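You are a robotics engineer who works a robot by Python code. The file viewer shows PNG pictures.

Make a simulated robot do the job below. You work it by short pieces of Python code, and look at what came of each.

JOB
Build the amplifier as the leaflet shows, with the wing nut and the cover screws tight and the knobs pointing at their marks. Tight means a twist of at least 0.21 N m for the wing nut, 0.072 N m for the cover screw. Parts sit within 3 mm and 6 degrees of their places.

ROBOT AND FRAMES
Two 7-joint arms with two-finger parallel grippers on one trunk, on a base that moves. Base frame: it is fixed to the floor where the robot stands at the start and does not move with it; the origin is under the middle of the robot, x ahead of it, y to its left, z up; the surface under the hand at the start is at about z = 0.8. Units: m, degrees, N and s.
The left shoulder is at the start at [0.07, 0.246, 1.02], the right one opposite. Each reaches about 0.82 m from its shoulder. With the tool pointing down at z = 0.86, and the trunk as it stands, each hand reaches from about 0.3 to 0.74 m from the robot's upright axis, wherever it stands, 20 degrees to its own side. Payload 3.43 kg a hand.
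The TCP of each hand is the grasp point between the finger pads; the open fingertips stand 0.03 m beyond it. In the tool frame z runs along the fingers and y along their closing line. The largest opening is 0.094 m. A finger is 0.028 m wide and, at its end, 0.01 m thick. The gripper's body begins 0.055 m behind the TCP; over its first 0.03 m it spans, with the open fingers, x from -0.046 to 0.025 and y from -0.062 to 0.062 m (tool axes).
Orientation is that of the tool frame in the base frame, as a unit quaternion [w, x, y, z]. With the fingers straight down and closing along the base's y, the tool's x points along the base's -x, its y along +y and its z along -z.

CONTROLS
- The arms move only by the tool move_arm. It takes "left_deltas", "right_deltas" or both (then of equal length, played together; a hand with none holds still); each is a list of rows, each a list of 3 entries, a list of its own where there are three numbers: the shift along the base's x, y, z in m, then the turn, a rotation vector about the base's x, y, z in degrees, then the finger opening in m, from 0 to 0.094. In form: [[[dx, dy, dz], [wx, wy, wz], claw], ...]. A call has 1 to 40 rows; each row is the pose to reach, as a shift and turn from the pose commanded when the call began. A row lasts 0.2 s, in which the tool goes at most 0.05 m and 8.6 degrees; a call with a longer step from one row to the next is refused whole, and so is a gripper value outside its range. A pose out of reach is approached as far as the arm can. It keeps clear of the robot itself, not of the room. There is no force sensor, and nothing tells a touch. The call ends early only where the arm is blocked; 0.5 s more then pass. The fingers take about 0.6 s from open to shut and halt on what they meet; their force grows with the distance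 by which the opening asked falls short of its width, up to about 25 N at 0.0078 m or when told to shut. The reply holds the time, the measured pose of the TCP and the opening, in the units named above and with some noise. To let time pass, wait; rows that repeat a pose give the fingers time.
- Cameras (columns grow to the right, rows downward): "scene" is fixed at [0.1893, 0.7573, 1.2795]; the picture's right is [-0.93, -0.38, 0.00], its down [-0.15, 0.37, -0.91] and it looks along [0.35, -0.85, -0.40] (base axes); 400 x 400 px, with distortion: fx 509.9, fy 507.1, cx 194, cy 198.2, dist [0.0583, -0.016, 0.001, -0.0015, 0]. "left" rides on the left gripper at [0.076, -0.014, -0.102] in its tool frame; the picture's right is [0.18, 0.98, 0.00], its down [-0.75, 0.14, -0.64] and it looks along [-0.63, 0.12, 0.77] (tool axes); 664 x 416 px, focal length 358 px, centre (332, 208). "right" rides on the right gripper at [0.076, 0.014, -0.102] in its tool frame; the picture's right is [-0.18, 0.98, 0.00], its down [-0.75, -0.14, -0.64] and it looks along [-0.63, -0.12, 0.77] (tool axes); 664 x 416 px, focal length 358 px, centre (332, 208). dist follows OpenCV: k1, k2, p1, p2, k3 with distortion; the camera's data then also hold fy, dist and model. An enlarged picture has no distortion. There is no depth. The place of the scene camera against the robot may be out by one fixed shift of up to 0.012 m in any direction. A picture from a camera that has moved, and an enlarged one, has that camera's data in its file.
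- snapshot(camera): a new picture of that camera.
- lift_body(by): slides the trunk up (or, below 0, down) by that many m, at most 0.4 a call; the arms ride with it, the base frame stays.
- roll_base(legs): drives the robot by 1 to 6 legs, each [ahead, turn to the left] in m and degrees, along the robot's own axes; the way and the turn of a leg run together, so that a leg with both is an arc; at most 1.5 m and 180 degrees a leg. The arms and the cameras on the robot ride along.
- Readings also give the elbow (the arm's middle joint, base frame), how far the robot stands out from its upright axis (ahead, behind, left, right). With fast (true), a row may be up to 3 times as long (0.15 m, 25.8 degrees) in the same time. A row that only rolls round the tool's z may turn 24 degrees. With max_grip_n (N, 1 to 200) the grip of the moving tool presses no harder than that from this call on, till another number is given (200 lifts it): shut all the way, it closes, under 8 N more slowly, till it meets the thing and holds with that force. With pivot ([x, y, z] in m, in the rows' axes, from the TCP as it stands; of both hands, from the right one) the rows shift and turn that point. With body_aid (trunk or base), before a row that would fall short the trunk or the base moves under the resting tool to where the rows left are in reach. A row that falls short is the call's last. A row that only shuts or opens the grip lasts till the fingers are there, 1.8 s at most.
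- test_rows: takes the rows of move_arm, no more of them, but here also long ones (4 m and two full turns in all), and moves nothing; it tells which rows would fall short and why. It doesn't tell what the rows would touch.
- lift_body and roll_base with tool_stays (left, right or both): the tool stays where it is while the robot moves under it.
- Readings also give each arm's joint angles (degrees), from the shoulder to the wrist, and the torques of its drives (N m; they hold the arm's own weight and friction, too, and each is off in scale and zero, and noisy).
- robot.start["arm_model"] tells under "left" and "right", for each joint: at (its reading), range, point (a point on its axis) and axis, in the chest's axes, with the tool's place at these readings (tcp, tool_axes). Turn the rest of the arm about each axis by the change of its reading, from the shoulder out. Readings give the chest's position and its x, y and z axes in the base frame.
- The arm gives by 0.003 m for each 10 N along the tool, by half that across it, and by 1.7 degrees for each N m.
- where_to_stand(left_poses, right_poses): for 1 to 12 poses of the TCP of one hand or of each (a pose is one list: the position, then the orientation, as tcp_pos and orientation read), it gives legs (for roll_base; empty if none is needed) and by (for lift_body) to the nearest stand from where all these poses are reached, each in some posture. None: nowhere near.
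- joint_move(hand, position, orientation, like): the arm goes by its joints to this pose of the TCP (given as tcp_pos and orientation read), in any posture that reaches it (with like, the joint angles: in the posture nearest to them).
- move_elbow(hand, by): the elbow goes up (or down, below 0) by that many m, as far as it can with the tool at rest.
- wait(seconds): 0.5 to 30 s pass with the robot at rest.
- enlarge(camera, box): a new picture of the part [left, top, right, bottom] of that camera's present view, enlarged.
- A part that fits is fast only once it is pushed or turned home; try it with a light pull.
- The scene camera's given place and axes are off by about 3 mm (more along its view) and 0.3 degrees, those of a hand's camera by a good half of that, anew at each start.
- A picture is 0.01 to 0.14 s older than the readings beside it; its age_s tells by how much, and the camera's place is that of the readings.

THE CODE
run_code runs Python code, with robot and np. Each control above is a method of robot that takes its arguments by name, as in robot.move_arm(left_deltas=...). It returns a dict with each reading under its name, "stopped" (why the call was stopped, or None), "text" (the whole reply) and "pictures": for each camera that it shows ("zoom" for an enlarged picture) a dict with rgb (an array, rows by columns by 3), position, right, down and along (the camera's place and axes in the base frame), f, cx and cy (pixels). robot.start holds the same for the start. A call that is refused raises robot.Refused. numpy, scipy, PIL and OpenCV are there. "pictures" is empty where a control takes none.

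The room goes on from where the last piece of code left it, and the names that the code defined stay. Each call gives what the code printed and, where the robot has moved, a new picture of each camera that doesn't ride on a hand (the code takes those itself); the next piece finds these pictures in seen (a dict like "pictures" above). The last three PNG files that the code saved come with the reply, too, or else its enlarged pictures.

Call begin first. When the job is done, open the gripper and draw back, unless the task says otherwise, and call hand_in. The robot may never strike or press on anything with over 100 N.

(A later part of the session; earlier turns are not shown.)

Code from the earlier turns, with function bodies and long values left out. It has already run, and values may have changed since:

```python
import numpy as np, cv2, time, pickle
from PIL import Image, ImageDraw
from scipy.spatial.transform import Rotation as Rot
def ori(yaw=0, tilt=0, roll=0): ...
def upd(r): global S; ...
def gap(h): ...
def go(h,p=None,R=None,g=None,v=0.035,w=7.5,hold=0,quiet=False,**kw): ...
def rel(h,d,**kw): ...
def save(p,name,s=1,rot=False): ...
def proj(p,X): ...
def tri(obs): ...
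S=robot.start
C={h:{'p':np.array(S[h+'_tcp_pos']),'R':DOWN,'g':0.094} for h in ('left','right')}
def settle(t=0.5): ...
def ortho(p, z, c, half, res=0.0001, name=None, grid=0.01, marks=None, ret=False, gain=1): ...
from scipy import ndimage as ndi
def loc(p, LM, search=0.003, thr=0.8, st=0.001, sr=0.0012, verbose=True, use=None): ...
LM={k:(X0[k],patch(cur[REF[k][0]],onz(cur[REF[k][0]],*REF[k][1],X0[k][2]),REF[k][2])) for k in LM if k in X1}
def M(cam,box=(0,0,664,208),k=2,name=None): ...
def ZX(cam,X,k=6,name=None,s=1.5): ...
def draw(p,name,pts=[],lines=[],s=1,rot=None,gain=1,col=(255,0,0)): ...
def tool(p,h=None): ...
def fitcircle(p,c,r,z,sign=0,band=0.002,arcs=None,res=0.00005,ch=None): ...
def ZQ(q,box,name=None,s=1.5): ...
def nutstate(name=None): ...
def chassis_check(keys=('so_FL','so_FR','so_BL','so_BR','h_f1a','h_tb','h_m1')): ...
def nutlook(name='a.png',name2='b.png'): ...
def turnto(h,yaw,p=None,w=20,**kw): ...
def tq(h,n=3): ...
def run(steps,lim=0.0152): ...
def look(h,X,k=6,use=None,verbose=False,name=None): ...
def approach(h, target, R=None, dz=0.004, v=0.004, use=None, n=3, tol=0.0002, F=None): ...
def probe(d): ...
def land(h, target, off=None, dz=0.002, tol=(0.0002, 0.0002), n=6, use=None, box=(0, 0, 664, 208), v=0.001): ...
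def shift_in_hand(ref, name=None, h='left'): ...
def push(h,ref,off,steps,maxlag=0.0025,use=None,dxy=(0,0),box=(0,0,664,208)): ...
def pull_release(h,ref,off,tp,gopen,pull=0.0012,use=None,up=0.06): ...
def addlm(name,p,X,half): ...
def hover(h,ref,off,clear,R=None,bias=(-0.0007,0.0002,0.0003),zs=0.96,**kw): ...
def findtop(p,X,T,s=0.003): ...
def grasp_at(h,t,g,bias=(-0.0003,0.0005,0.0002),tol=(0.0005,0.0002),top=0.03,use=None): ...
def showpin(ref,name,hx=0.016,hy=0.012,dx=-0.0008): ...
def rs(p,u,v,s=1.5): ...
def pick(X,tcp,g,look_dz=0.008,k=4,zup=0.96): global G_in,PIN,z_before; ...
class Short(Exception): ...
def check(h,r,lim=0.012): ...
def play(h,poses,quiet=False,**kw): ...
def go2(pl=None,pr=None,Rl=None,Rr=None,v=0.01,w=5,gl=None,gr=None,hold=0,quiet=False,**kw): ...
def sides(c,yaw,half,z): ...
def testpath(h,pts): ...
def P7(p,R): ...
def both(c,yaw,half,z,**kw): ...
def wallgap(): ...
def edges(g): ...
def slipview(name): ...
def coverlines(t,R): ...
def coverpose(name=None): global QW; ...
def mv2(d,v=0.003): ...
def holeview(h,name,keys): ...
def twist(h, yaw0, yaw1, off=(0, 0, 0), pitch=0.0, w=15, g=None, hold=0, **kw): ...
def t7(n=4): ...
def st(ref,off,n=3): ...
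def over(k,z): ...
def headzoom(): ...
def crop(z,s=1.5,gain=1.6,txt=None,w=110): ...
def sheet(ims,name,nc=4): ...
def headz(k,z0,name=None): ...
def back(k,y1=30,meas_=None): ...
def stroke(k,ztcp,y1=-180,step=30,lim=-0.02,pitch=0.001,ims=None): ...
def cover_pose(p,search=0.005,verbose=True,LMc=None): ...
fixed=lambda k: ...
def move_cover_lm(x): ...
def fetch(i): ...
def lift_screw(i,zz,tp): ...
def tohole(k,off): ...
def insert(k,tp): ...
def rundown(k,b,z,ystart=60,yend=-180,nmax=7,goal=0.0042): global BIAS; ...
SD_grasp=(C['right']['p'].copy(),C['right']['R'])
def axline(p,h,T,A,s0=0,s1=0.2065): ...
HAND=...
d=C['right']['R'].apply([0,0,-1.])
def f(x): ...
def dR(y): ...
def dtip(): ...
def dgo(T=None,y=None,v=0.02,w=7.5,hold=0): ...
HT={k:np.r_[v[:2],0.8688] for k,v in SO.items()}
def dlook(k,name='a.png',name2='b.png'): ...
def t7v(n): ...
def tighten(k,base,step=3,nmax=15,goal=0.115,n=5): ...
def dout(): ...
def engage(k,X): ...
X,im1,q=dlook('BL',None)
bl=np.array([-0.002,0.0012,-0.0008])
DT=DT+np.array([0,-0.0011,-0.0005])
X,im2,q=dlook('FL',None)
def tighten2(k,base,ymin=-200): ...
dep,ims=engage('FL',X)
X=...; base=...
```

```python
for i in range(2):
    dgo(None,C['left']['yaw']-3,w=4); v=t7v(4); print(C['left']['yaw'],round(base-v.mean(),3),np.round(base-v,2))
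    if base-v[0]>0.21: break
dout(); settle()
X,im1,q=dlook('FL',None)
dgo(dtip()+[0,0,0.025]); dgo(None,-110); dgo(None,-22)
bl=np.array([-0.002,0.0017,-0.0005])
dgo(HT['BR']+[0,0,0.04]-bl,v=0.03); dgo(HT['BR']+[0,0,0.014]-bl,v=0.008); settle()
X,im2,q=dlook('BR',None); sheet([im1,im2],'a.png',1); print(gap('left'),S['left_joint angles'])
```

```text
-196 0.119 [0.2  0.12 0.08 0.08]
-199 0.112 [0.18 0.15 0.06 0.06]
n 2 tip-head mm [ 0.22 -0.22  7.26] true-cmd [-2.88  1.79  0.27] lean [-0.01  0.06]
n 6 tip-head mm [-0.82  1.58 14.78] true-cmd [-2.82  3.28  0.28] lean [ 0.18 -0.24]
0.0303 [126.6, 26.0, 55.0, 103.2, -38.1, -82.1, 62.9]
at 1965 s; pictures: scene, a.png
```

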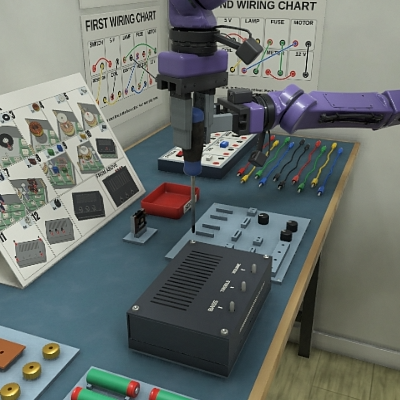

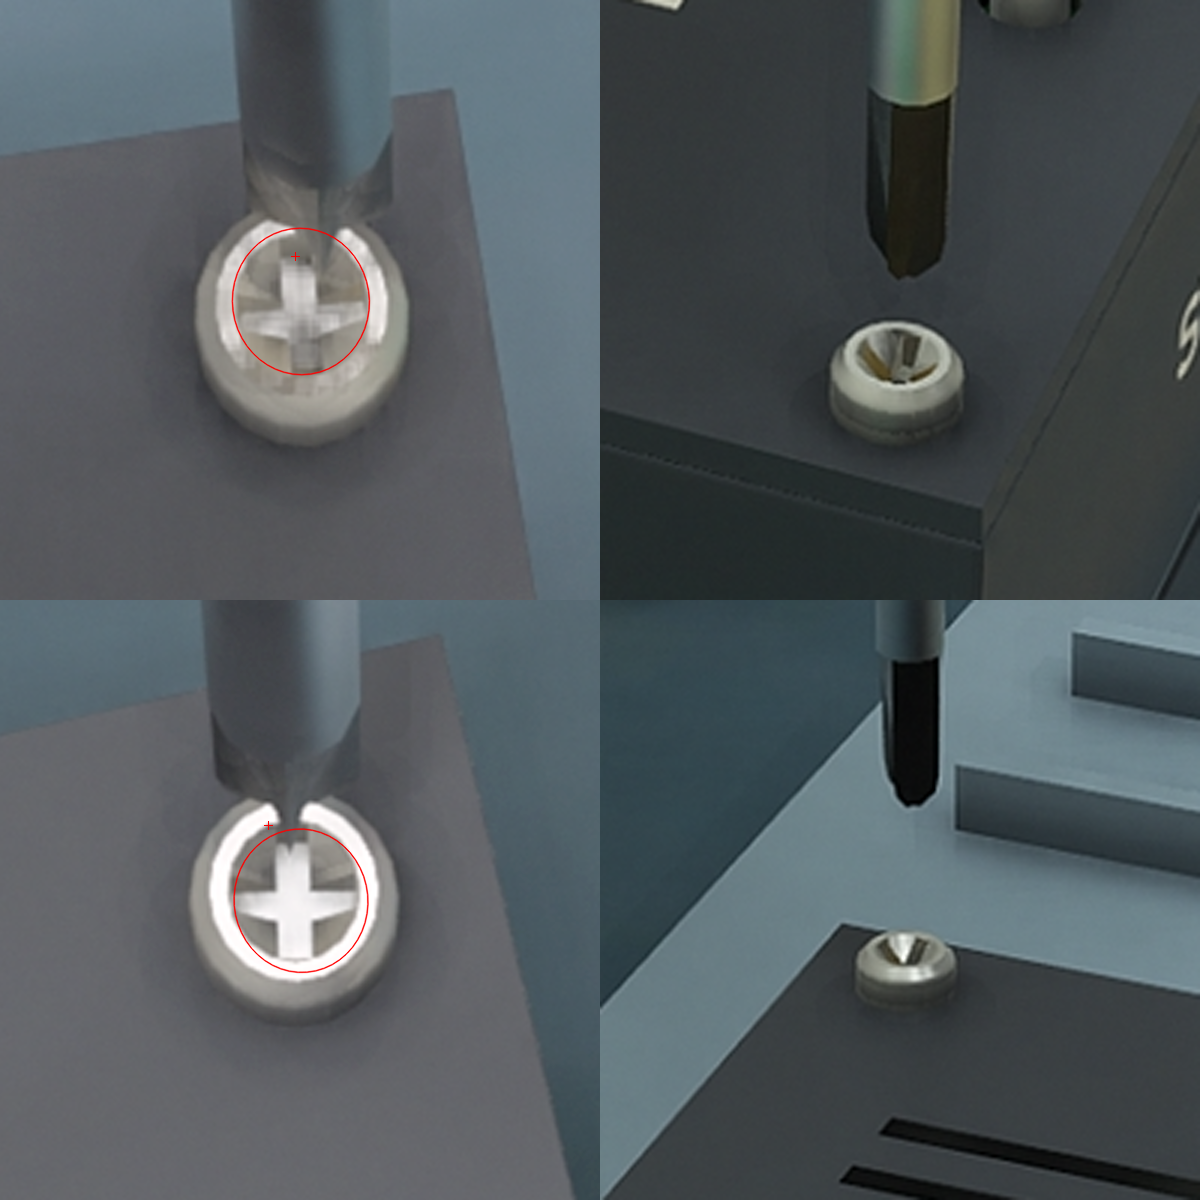

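```python
DT=DT+np.array([-0.0004,-0.0009,0])
HT['BR']=HT['BR']+[0.0003,0.0002,0]
X,im2,q=dlook('BR',None)
dep,ims=engage('BR',X); sheet(ims,'a.png',1); print('depth',dep)
if dep<-0.003:
    base=t7v(10).mean(); print('base',base)
    ok=tighten2('BR',base); print(ok,gap('left'),S['left_joint angles'])
    X,im,q=dlook('BR','b.png')
```

```text
n 6 tip-head mm [-1.1   0.4  14.76] true-cmd [-2.83  3.28  0.29] lean [ 0.19 -0.25]
n 5 tip-head mm [ 0.51 -0.52  1.83] true-cmd [-2.32  2.76  0.61] lean [-0.01 -0.21]
n 6 tip-head mm [-0.24 -0.24  0.94] true-cmd [-2.77  2.73 -0.07] lean [ 0.25 -0.26]
n 6 tip-head mm [ 0.18 -0.28 -0.48] true-cmd [-2.35  2.69  0.  ] lean [ 0.1  -0.24]
n 7 tip-head mm [-0.2  -0.78 -1.35] true-cmd [-2.72  2.19  0.63] lean [ 0.08 -0.21]
n 5 tip-head mm [ 0.02 -0.67 -2.98] true-cmd [-2.51  2.3   0.5 ] lean [-0.02  0.02]
n 7 tip-head mm [ 0.04 -0.32 -3.53] true-cmd [-2.49  2.65  1.45] lean [ 0.03 -0.14]
n 7 tip-head mm [ 0.07 -0.35 -3.52] true-cmd [-2.45  2.62  2.96] lean [ 0.09 -0.12]
depth -0.0035204420102994405
base 0.046
[(-30, 0.026, 0.05), (-38, 0.019, 0.06), (-46, 0.006, 0.05), (-54, -0.001, -0.0), (-62, 0.069, 0.1), (-65, 0.053, 0.13), (-68, 0.089, 0.13), (-71, 0.059, 0.1), (-74, 0.073, 0.12), (-77, 0.073, 0.13), (-80, 0.099, 0.15), (-83, 0.109, 0.17), (-86, 0.093, 0.1), (-89, 0.093, 0.15), (-92, 0.113, 0.17), (-95, 0.096, 0.14), (-98, 0.113, 0.17), (-101, 0.139, 0.18), (-104, 0.123, 0.17), (-107, 0.113, 0.16), (-110, 0.129, 0.21), (-113, 0.149, 0.2)]
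True 0.0303 [110.3, 32.9, 71.0, 103.9, -48.3, -92.7, -18.4]
n 6 tip-head mm [-0.1   0.33 -2.9 ] true-cmd [-2.62  3.3   3.59] lean [0.28 0.06]
at 2018 s; pictures: scene, a.png, b.png
```

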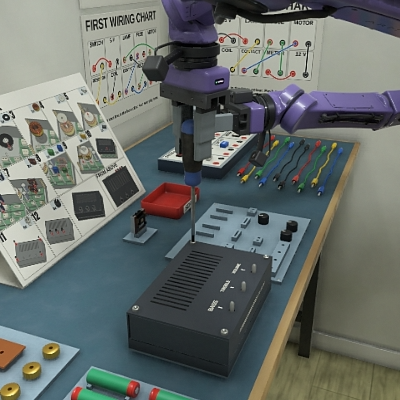

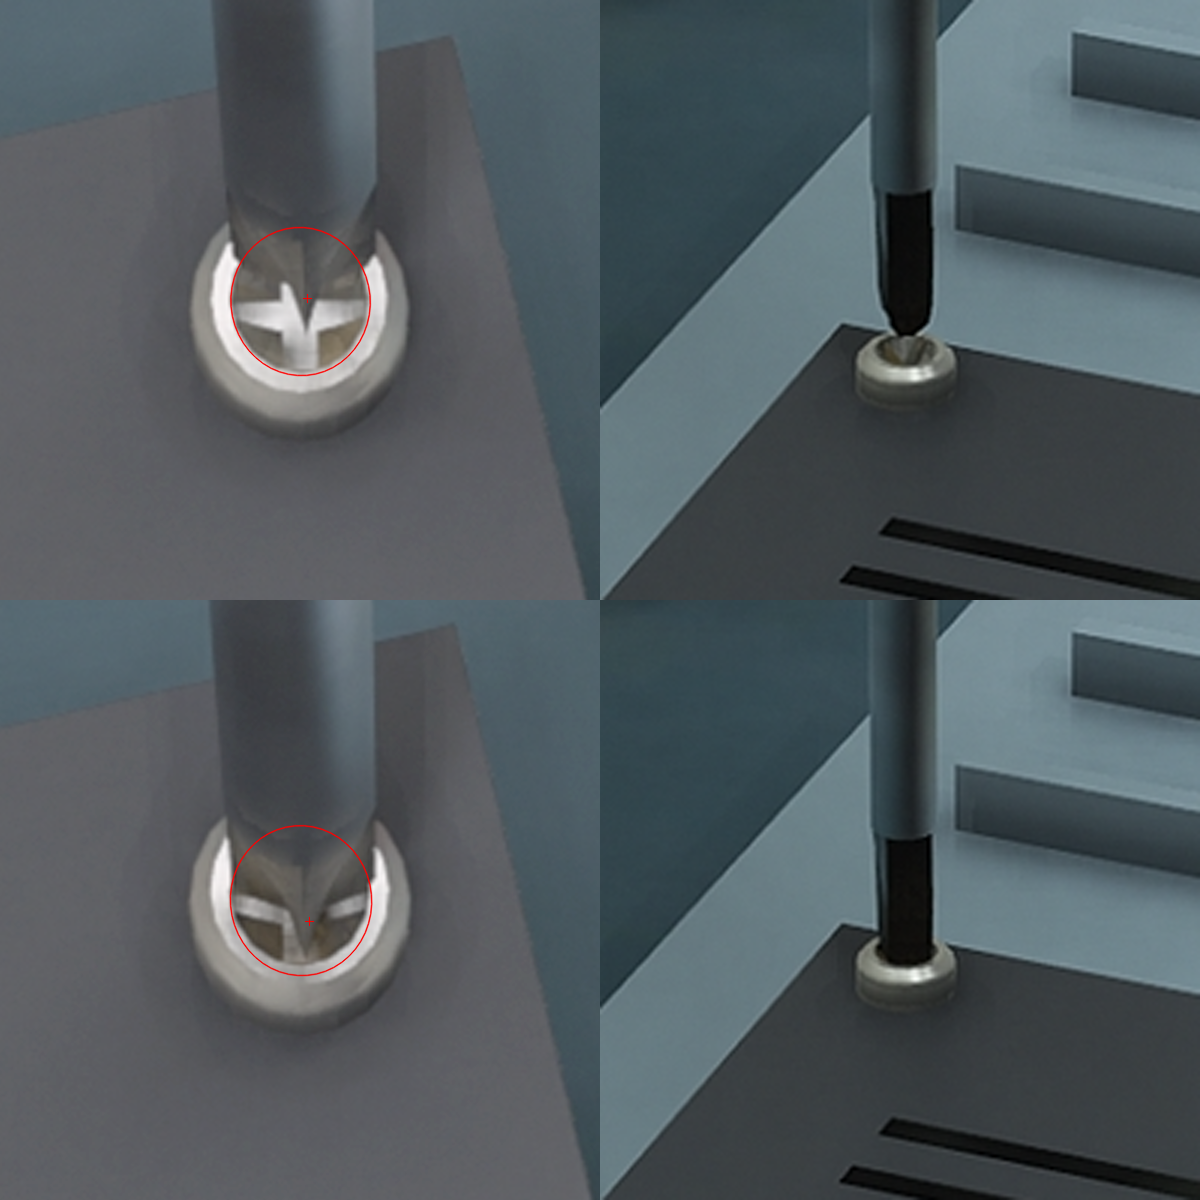

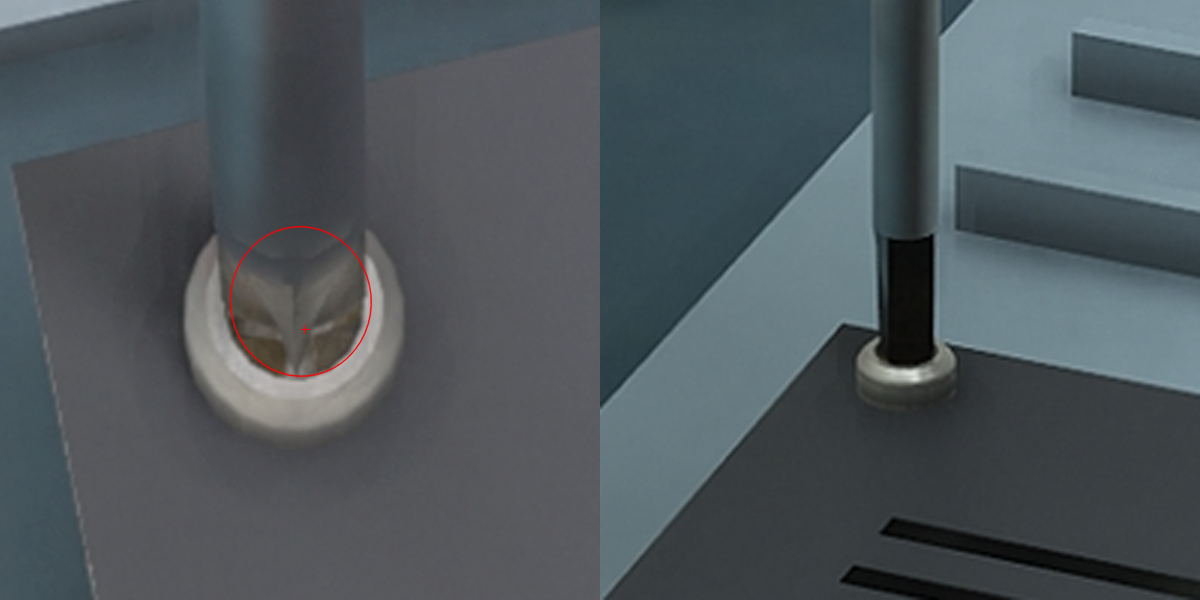

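```python
dout(); settle()
X,im1,q=dlook('BR','c.png')
dgo(dtip()+[0,0,0.03]); dgo(None,-45)
DA=DT-np.array([0.0015,0.0006,0]); DA/=np.linalg.norm(DA); RC=Rot.align_vectors([[0,0,1]],[DA])[0]
neck=HAND['l'][0]+HAND['l'][1].apply([0.0016,0,0.061]); print(neck)
Tt=neck-[0,0,0.120]
dd=-d; print(dd)
go('left',R=dR(-45),quiet=True)
dgo(np.r_[0.53,0.06,Tt[2]],v=0.02); dgo(Tt+dd*0.045,v=0.02); dgo(Tt+dd*0.02,v=0.01); settle()
Rc=M('right',(0,0,664,208),2)
draw(Rc,'a.png',[],[axline(Rc,'right',(0.120,0,0.040),(-1,0,0))])
P=M('left',(166,0,498,312),4); save(P,'b.png',0.7,True)
```

```text
n 5 tip-head mm [1.04 0.47 9.92] true-cmd [-1.48  3.44  1.41] lean [0.17 0.1 ]
[ 0.5349 -0.0462  1.027 ]
[ 0.7071  0.7071 -0.    ]
at 2029 s; pictures: scene, c.png, a.png, b.png
```

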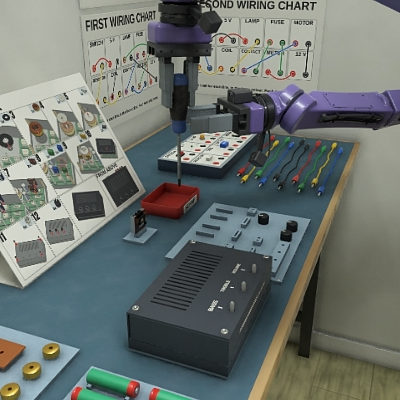

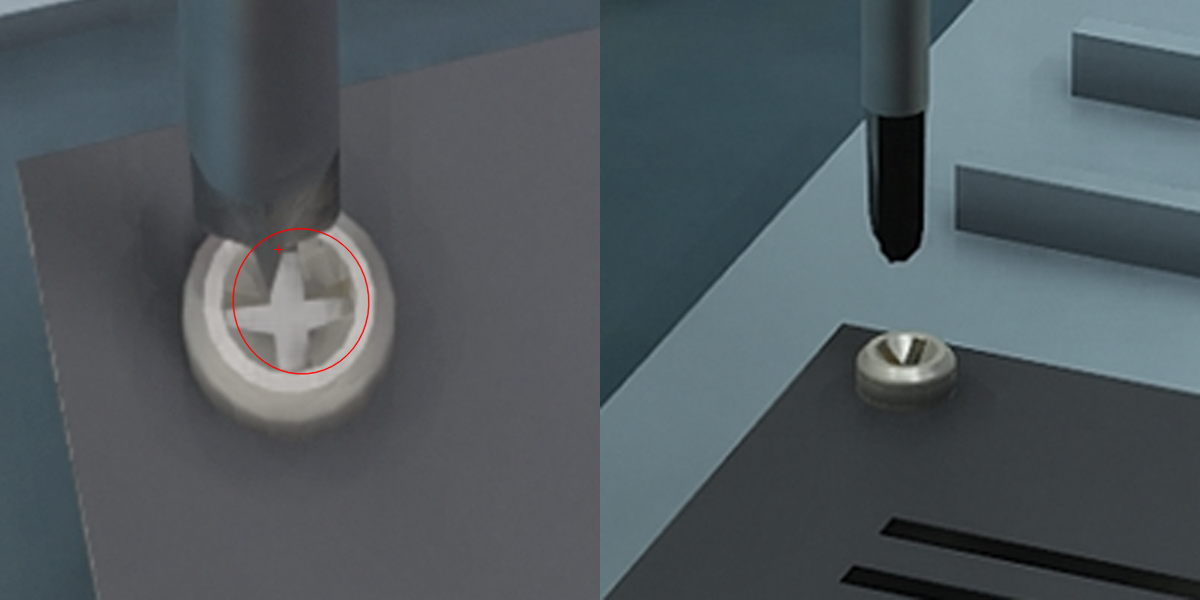

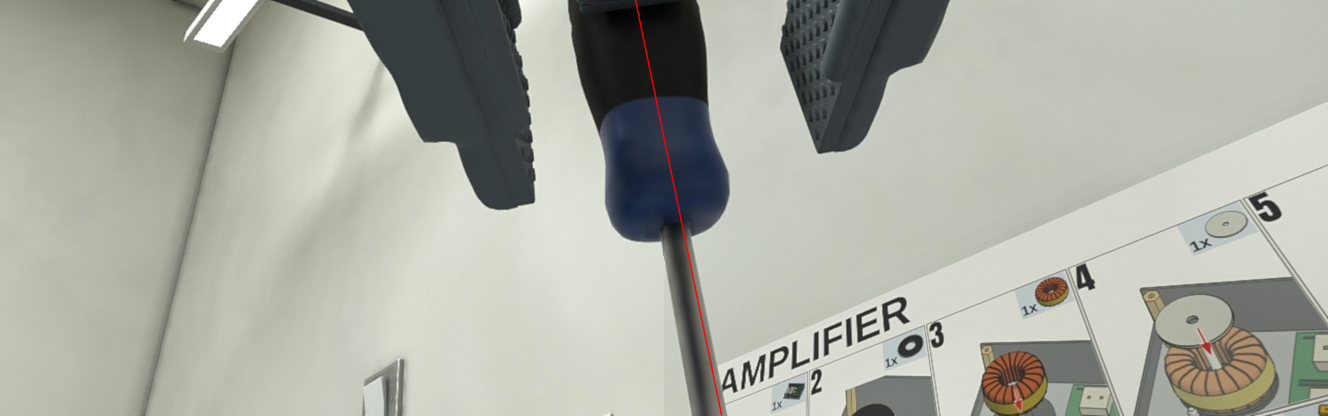

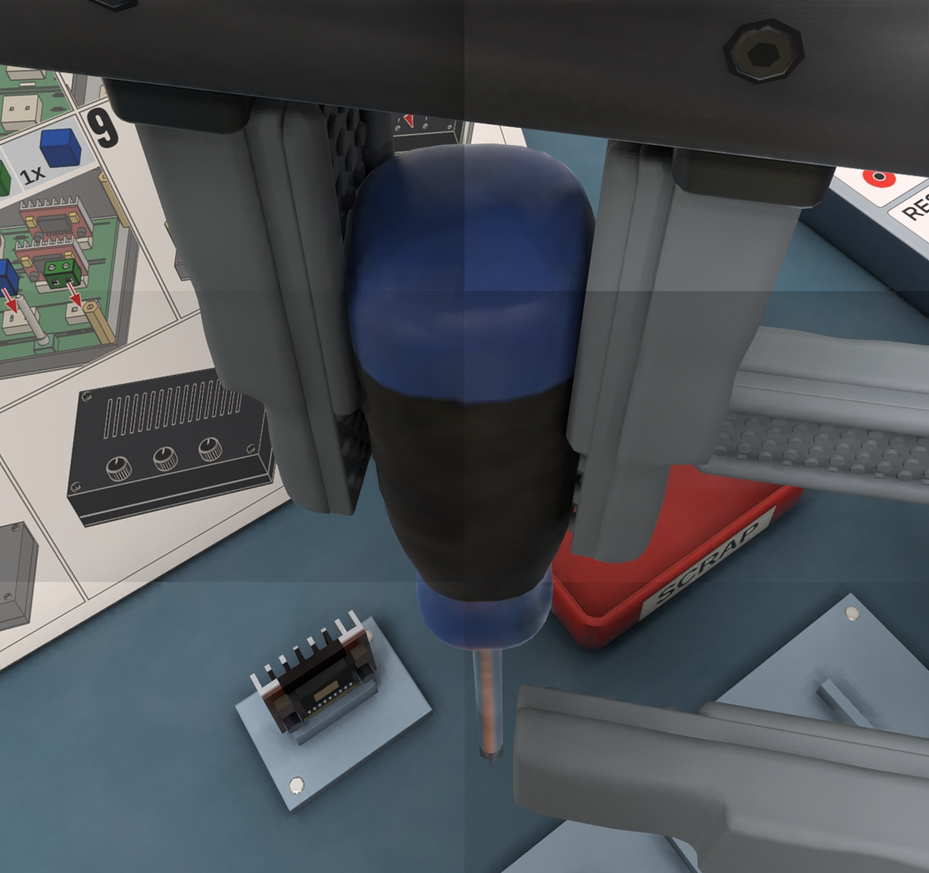

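```python
Tt2=Tt+0.0018*np.array([0.707,-0.707,0])
dgo(Tt2,v=0.006); settle()
Rc1=M('right',(0,0,664,208),2)
go('right',g=0,max_grip_n=200); settle(); print(gap('right'))
assert 0.024<gap('right')<0.031
go('left',g=0.056); settle()
rel('left',[0,0,0.085],v=0.015)
Rc2=M('right',(0,0,664,208),2)
im=[draw(P,None,[],[axline(P,'right',(0.120,0,0.020),(-1,0,0))]) for P in (Rc1,Rc2)]
Image.fromarray(np.vstack(im)).save('a.png')
z=ZX('scene',(0.535,-0.046,1.03),2.5); draw(z,'b.png',s=2)
```

```text
right t=2031.0 p [ 0.5203 -0.0614  1.0291] ytr [-40.99  89.82  85.88] gap 0.028 err mm [ 0.3 -1.4 -0.9] deg [ 0.12  0.14 -0.1 ] stopped: None
0.028
left t=2032.3 p [ 0.534  -0.0476  1.0876] ytr [-45.07   0.04   2.  ] gap 0.0562 err mm [-2.8  1.3 -0. ] deg [-0.    0.22 -0.07] stopped: None
left t=2034.6 p [ 0.5346 -0.0474  1.1731] ytr [-45.07   0.04   2.  ] gap 0.0562 err mm [-2.2  1.5  0.5] deg [-0.    0.22 -0.07] stopped: None
at 2035 s; pictures: scene, a.png, b.png
```

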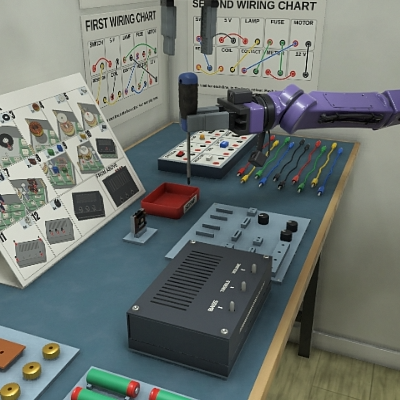

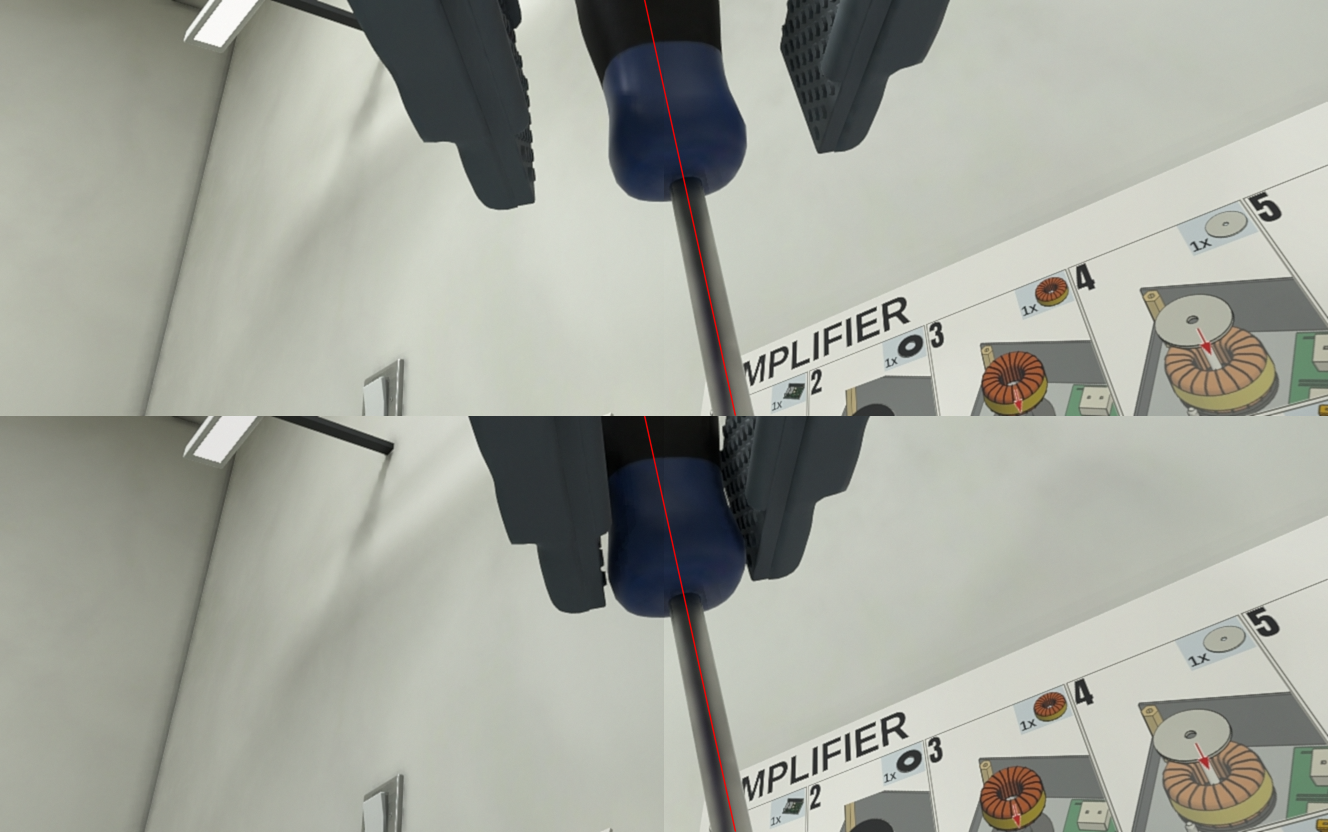

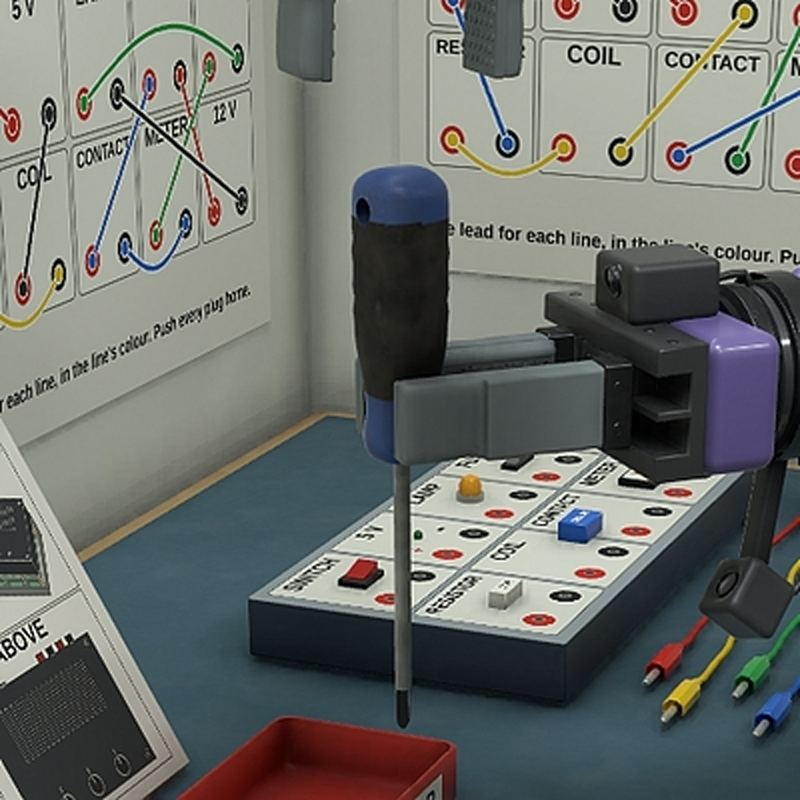

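```python
go('left',(0.44,0.22,1.17),ori(0)); C['left']['yaw']=0
pts=[((0.50,-0.18,1.06),ori(10,45)),(SD_grasp[0]+[0,0,0.26],SD_grasp[1])]
print(testpath('right',[(np.array(p),R) for p,R in pts]))
n,txt=testpath('right',[(np.array(p),R) for p,R in pts])
if 'every row' in txt:
    for p,R in pts: go('right',p,R,v=0.025,w=6); print(S['right_joint angles'],S['right_elbow'])
```

```text
left t=2037.6 p [0.4364 0.2225 1.1706] ytr [-0.23 -0.    0.23] gap 0.0562 err mm [-3.6  2.5  0.6] deg [ 0.23  0.   -0.23] stopped: None
(14, 'every row is in reach')
right t=2040.1 p [ 0.4996 -0.1802  1.0607] ytr [10.32 45.18 -0.32] gap 0.0278 err mm [-0.4 -0.2  0.7] deg [-0.19 -0.22  0.09] stopped: None
[50.8, 60.5, 126.9, 133.1, -112.0, -91.6, 82.3] [0.2042, -0.491, 1.124]
right t=2042.4 p [ 0.4638 -0.2609  1.0931] ytr [-21.09   3.64  -0.14] gap 0.0277 err mm [-0.7 -0.1 -0.5] deg [-0.11  0.11 -0.1 ] stopped: None
[79.5, 61.5, 113.5, 113.3, -44.8, -131.2, 119.0] [0.2272, -0.4921, 1.1954]
at 2042 s; pictures: scene
```

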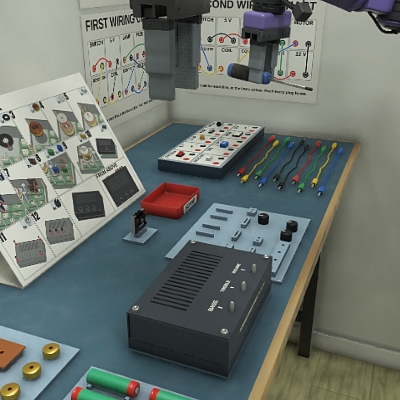

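```python
zb={h:np.mean([upd(robot.wait(seconds=0.5))[h+'_tcp_pos'][2] for i in range(2)]) for h in C}
r=upd(robot.lift_body(by=-0.15)); print(r['stopped'],S['chest position'])
settle()
for h in C:
    za=np.mean([upd(robot.wait(seconds=0.5))[h+'_tcp_pos'][2] for i in range(2)]); print(h,za-zb[h]); C[h]['p'][2]+=za-zb[h]
go('right',SD_grasp[0]+[0,0,0.03],v=0.02); go('right',SD_grasp[0]+[0,0,0.006],v=0.006); settle()
print(S['right_elbow'])
Rc=M('right',(0,0,664,208),2)
draw(Rc,'a.png',[],[axline(Rc,'right',(0.120,0,0.020),(-1,0,0))])
zs=ZX('scene',(0.44,-0.25,0.812),4,'b.png',2)
```

```text
None [-0.0047, -0.0004, 1.064]
left -0.14975000000000005
right -0.14869999999999994
right t=2050.6 p [ 0.4666 -0.2626  0.8632] ytr [-20.97   3.55  -0.28] gap 0.0277 err mm [ 2.1 -1.8 -0.4] deg [-0.2   0.24  0.01] stopped: None
right t=2051.9 p [ 0.4634 -0.2603  0.8393] ytr [-20.97   3.55  -0.28] gap 0.0277 err mm [-1.1  0.5 -0.3] deg [-0.2   0.24  0.01] stopped: None
[0.2155, -0.4883, 1.0018]
at 2052 s; pictures: scene, a.png, b.png
```

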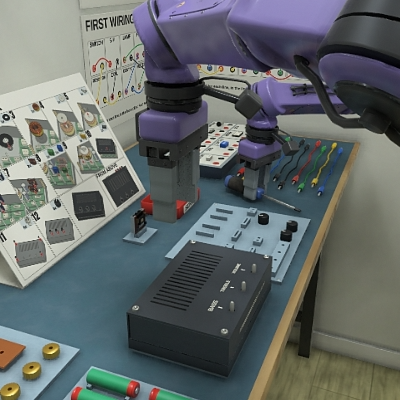

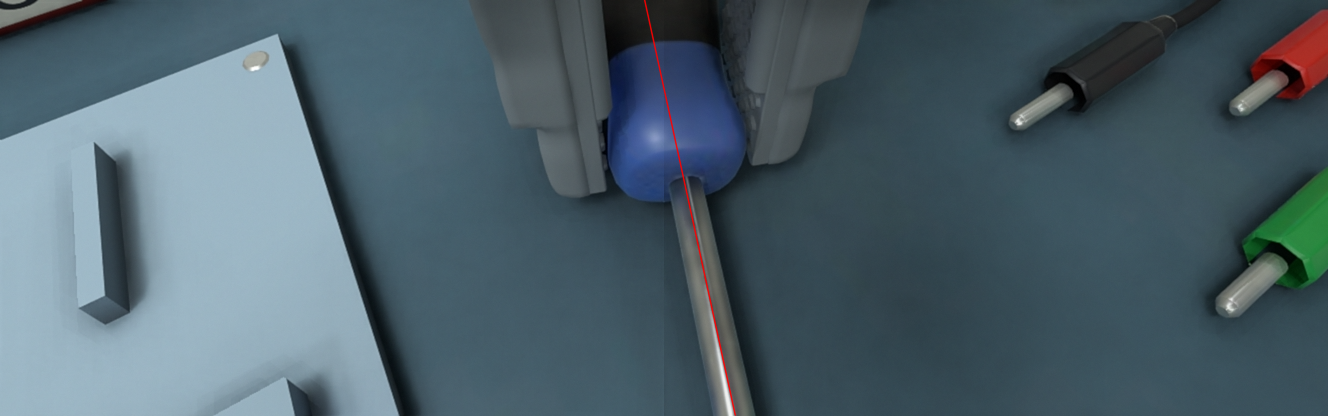

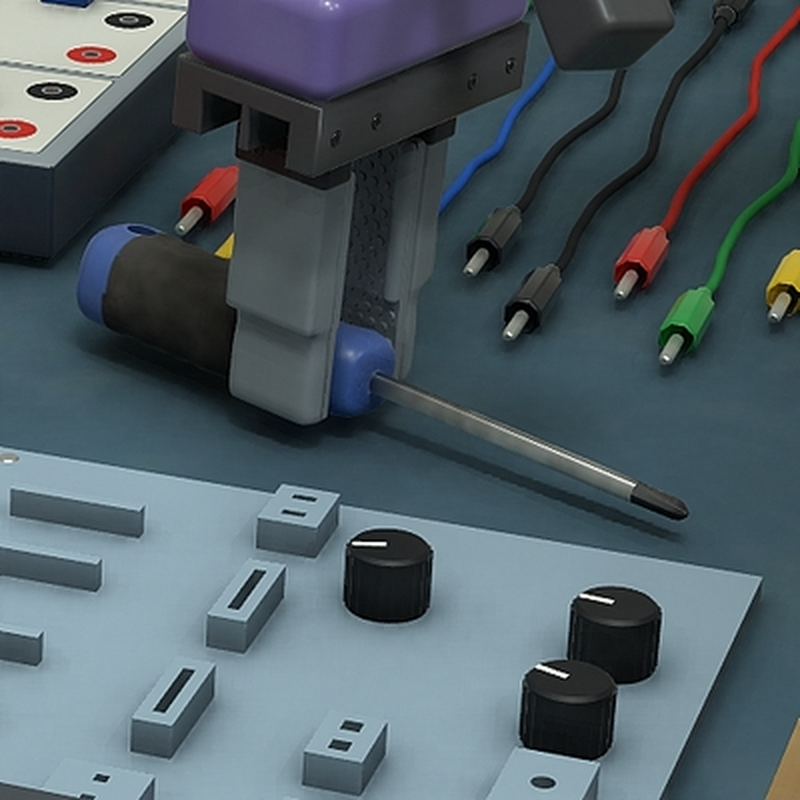

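```python
go('right',SD_grasp[0]+[0,0,-0.0003],v=0.002); settle()
go('right',g=0.033); go('right',g=0.05); settle()
rel('right',[0,0,0.04],v=0.01); rel('right',[0,0,0.10])
go('right',(0.42,-0.38,1.06),ori(10,0),g=0.09)
zs=ZX('scene',(0.44,-0.25,0.812),4,'b.png',2)
print(S['right_joint angles'],S['right_elbow'])
# knobs
LM.pop('t_k0',None); LM.pop('t_k1',None)
go('left',(0.40,0.0,1.0),g=0.06); go('left',(0.375,-0.12,0.93)); settle()
KV=M('left',(0,0,664,312),2); KV=loc(KV,LM,use=fixed)
ortho(KV,0.8225,(0.38,-0.13),(0.045,0.06),0.0001,'a.png',gain=1.4)
print(S['left_joint angles'],S['left_elbow'])
```

```text
right t=2053.5 p [ 0.4647 -0.2603  0.8338] ytr [-20.97   3.55  -0.28] gap 0.0277 err mm [0.2 0.5 0.5] deg [-0.2   0.24  0.01] stopped: None
right t=2054.6 p [ 0.4642 -0.2595  0.8331] ytr [-20.97   3.55  -0.28] gap 0.033 err mm [-0.3  1.3 -0.2] deg [-0.2   0.24  0.01] stopped: None
right t=2055.2 p [ 0.4644 -0.2596  0.833 ] ytr [-20.97   3.55  -0.28] gap 0.0497 err mm [-0.1  1.2 -0.3] deg [-0.2   0.24  0.01] stopped: None
right t=2057.0 p [ 0.4644 -0.2614  0.8723] ytr [-20.97   3.64  -0.14] gap 0.0497 err mm [-0.1 -0.6 -1. ] deg [-0.11  0.11  0.02] stopped: None
right t=2058.2 p [ 0.4631 -0.2595  0.9737] ytr [-20.98   3.62  -0.03] gap 0.0497 err mm [-1.4  1.3  0.4] deg [0.   0.09 0.02] stopped: None
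right t=2059.7 p [ 0.4211 -0.3815  1.0599] ytr [10.1   0.11 -0.01] gap 0.0899 err mm [ 1.1 -1.5 -0.1] deg [ 0.01 -0.11  0.1 ] stopped: None
[106.5, 76.4, 102.3, 106.4, -10.4, -155.9, 90.4] [0.1591, -0.5227, 1.0977]
left t=2061.7 p [0.3952 0.004  1.0014] ytr [-0.23 -0.    0.34] gap 0.0601 err mm [-4.8  4.   1.4] deg [ 0.34  0.   -0.23] stopped: None
left t=2063.4 p [ 0.3696 -0.1178  0.9314] ytr [-0.23 -0.    0.23] gap 0.0601 err mm [-5.4  2.2  1.4] deg [ 0.23  0.   -0.23] stopped: None
loc n=7/7 med 0.31 px dpos mm [-0.27 -0.19  0.98] deg [-0.06 -0.01 -0.03]
[134.3, -8.5, 61.7, 91.5, -19.7, -74.9, 96.3] [0.275, 0.1792, 1.2514]
at 2064 s; pictures: scene, b.png, a.png
```

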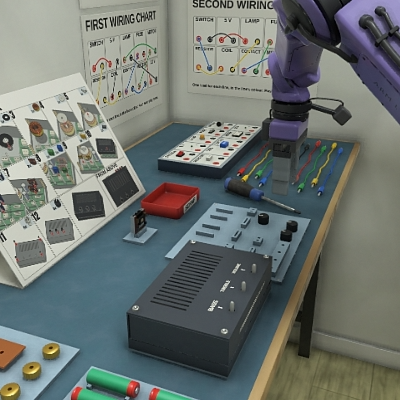

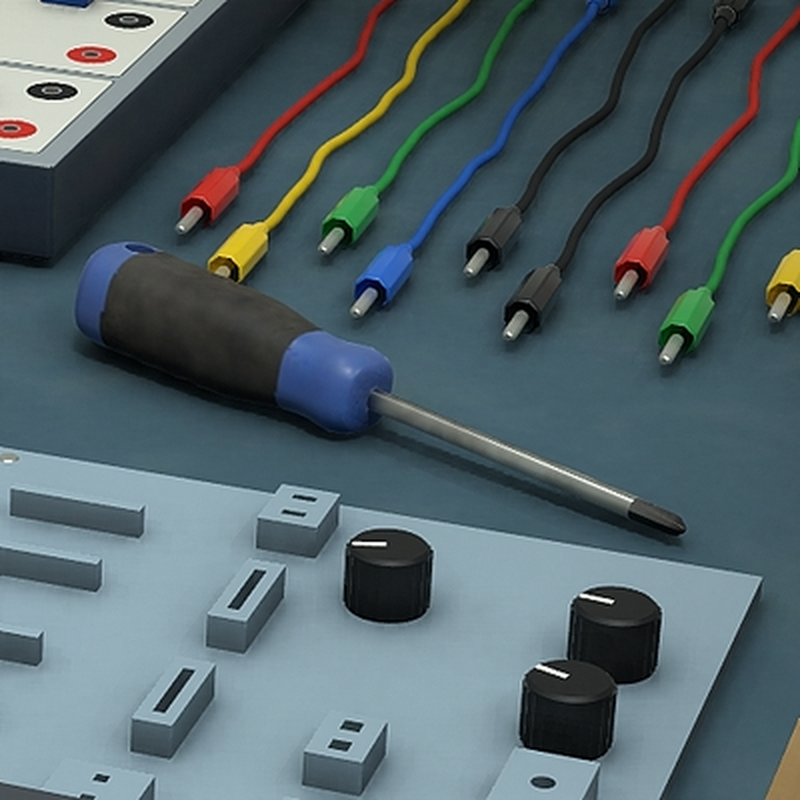

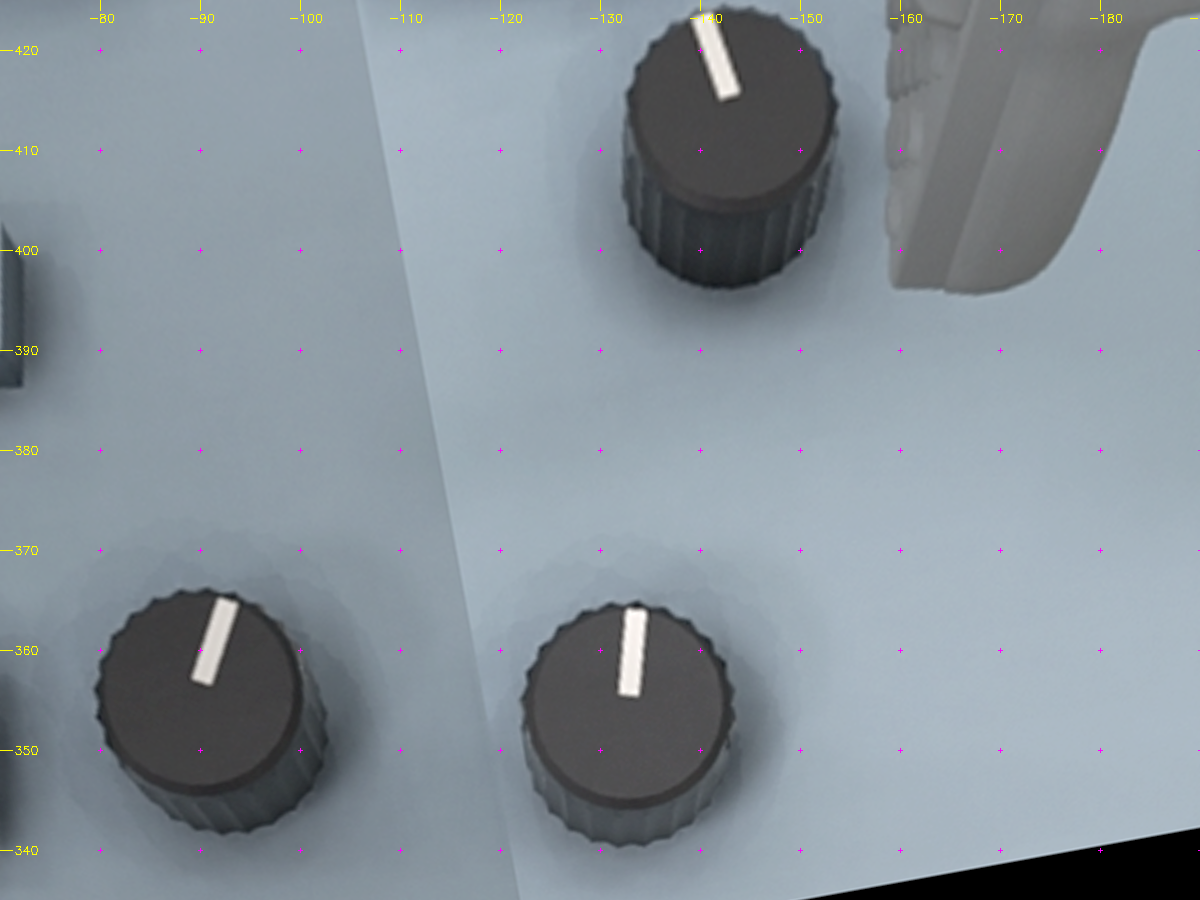

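```python
tp,tR=tool(KV,'left'); C['left']['p']=C['left']['p']+np.round(tp-C['left']['p'],4)*np.array([1,1,1]); print(C['left']['p'])
K0=[(0.3558,-0.0899),(0.3543,-0.1329),(0.4138,-0.1431)]
def pointer(p,c,z,res=0.00005):
    im,xs,ys=ortho(p,z,c,0.0115,res,ret=True); g=cv2.GaussianBlur(im.astype(np.float32).min(-1),(0,0),1)
    X,Y=np.meshgrid(xs,ys,indexing='ij'); r=np.hypot(X-c[0],Y-c[1]); m=r<0.0088
    lo=np.median(g[m]); hi=np.percentile(g[m],99); w=m&(g>(lo+hi)/2)
    lab,n=ndi.label(w); w=lab==(np.bincount(lab.ravel())[1:].argmax()+1)
    P=np.c_[X[w],Y[w]]; mu=P.mean(0); e,v=np.linalg.eigh(np.cov((P-mu).T)); a=v[:,1]*np.sign(v[:,1]@(mu-np.array(c[:2])))
    s=(P-mu)@a
    return np.degrees(np.arctan2(a[1],a[0])),mu+a*np.percentile(s,0.5),mu
go('left',(0.385,-0.07,0.92),ori(-70)); settle()
KV2=M('left',(0,0,664,312),2); KV2=loc(KV2,LM,use=fixed)
ortho(KV2,0.8225,(0.38,-0.11),(0.05,0.06),0.0001,'a.png',gain=1.4)
KN=[]
for c in K0:
    a1,e1,m1=pointer(KV,c,0.8225); a2,e2,m2=pointer(KV2,c,0.8225)
    X,e=tri([(KV,*proj(KV,np.r_[e1,0.8225])),(KV2,*proj(KV2,np.r_[e2,0.8225]))]); print(round(a1,1),round(a2,1),X,e)
ortho(KV,0.8161,(0.36,-0.08),(0.03,0.04),0.0001,'b.png',gain=1.2)
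```

```text
[ 0.3715 -0.1176  0.931 ]
left t=2066.4 p [ 0.3838 -0.0692  0.9187] ytr [-70.05   0.25   0.04] gap 0.0601 err mm [-1.2  0.8 -1.3] deg [-0.23 -0.12 -0.05] stopped: None
loc n=6/6 med 0.15 px dpos mm [-0.42  0.02  1.  ] deg [-0.01  0.    0.01]
-18.3 -18.0 [ 0.3566 -0.0903  0.8232] [0.0008 0.0008]
-5.0 -84.8 [ 0.3578 -0.133   0.8145] [0.046 0.046]
19.6 19.5 [ 0.4151 -0.143   0.8231] [0.0261 0.0261]
at 2067 s; pictures: scene, a.png, b.png
```

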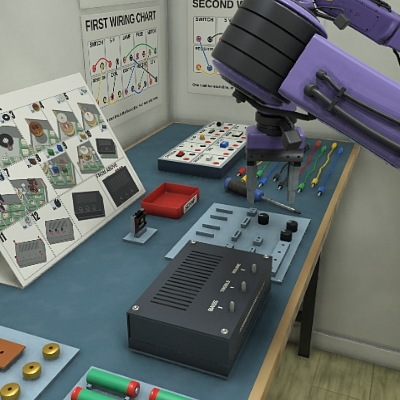

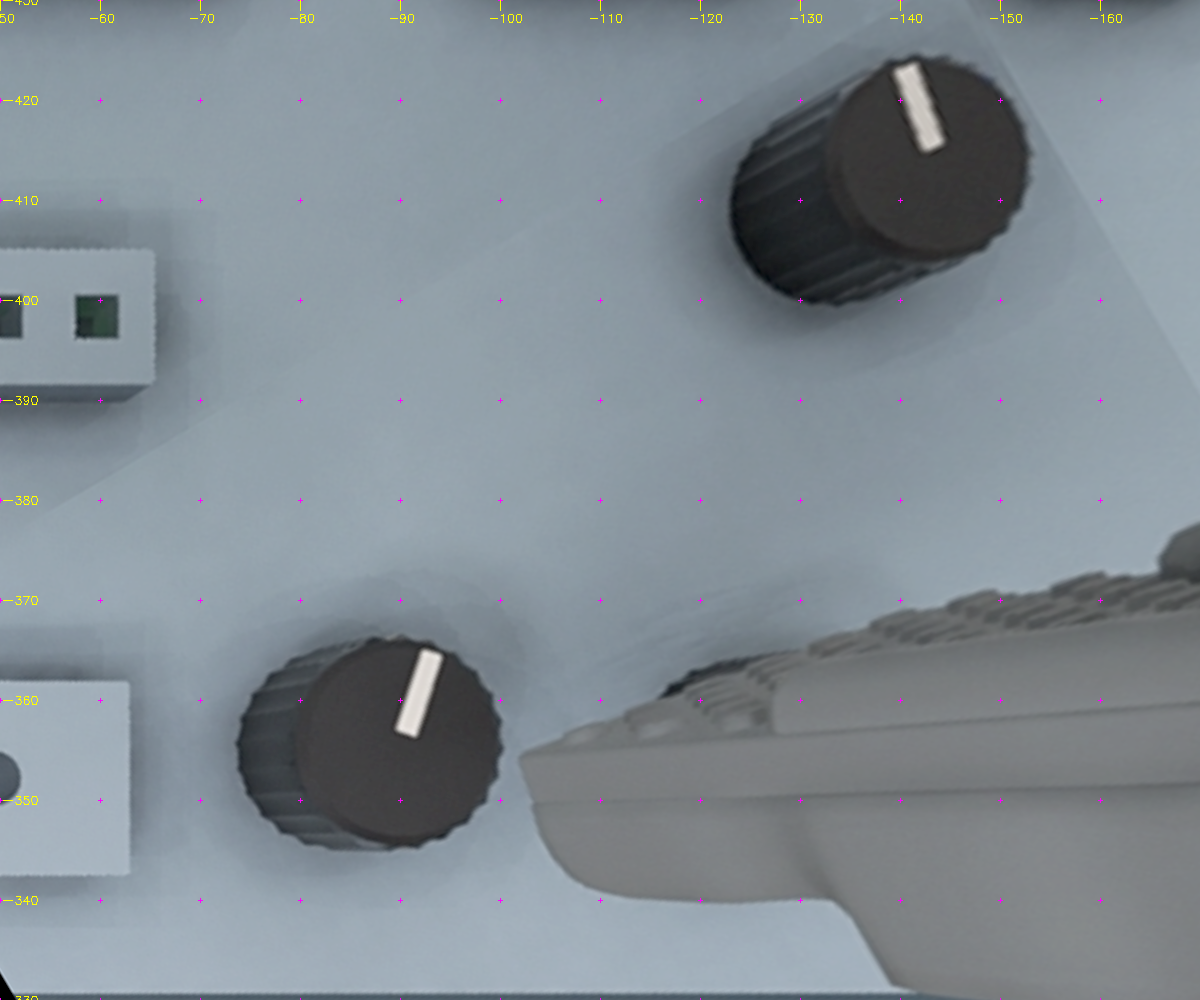

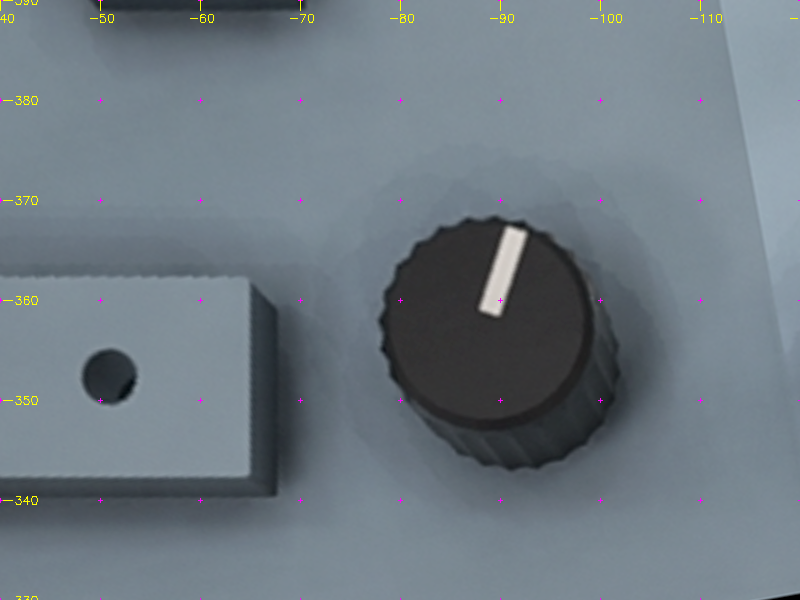

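```python
SH=[LM['sh%d'%i][0].copy() for i in range(3)]; print(SH)
KZ=0.8231; KA=[-18.2,-5.0,19.6]; KC=[]
for c,a in zip(K0,KA):
    cc,r,e=fitcircle(KV,(c[0]-0.0003,c[1]),0.0094,KZ,band=0.0005,arcs=[(120,240)]); 
    an,e1,m1=pointer(KV,c,KZ); u=np.array([np.cos(np.radians(a)),np.sin(np.radians(a))])
    print(cc,r,e,'inner end',e1,'mid',m1)
    KC.append(np.r_[m1-u*0.0054,KZ])
print(KC)
ortho(KV,KZ,(0.38,-0.12),(0.047,0.05),0.0001,'a.png',gain=1.5,marks=[np.r_[c[:2],0.0093] for c in KC])
```

```text
[array([0.3543, 0.2337, 0.8782]), array([0.3543, 0.1836, 0.8784]), array([0.3543, 0.1339, 0.8783])]
[ 0.3558 -0.09    0.8231] 0.009389716261406422 0.03947941772076621 inner end [ 0.3567 -0.0903] mid [ 0.3604 -0.0915]
[ 0.3544 -0.1328  0.8231] 0.00935145345096589 0.004858661566018926 inner end [ 0.3554 -0.1329] mid [ 0.3592 -0.1332]
[ 0.4141 -0.1433  0.8231] 0.009303025178649147 0.031779464108821695 inner end [ 0.4151 -0.143 ] mid [ 0.4186 -0.1417]
[array([ 0.3553, -0.0898,  0.8231]), array([ 0.3538, -0.1328,  0.8231]), array([ 0.4135, -0.1435,  0.8231])]
at 2067 s; pictures: a.png
```

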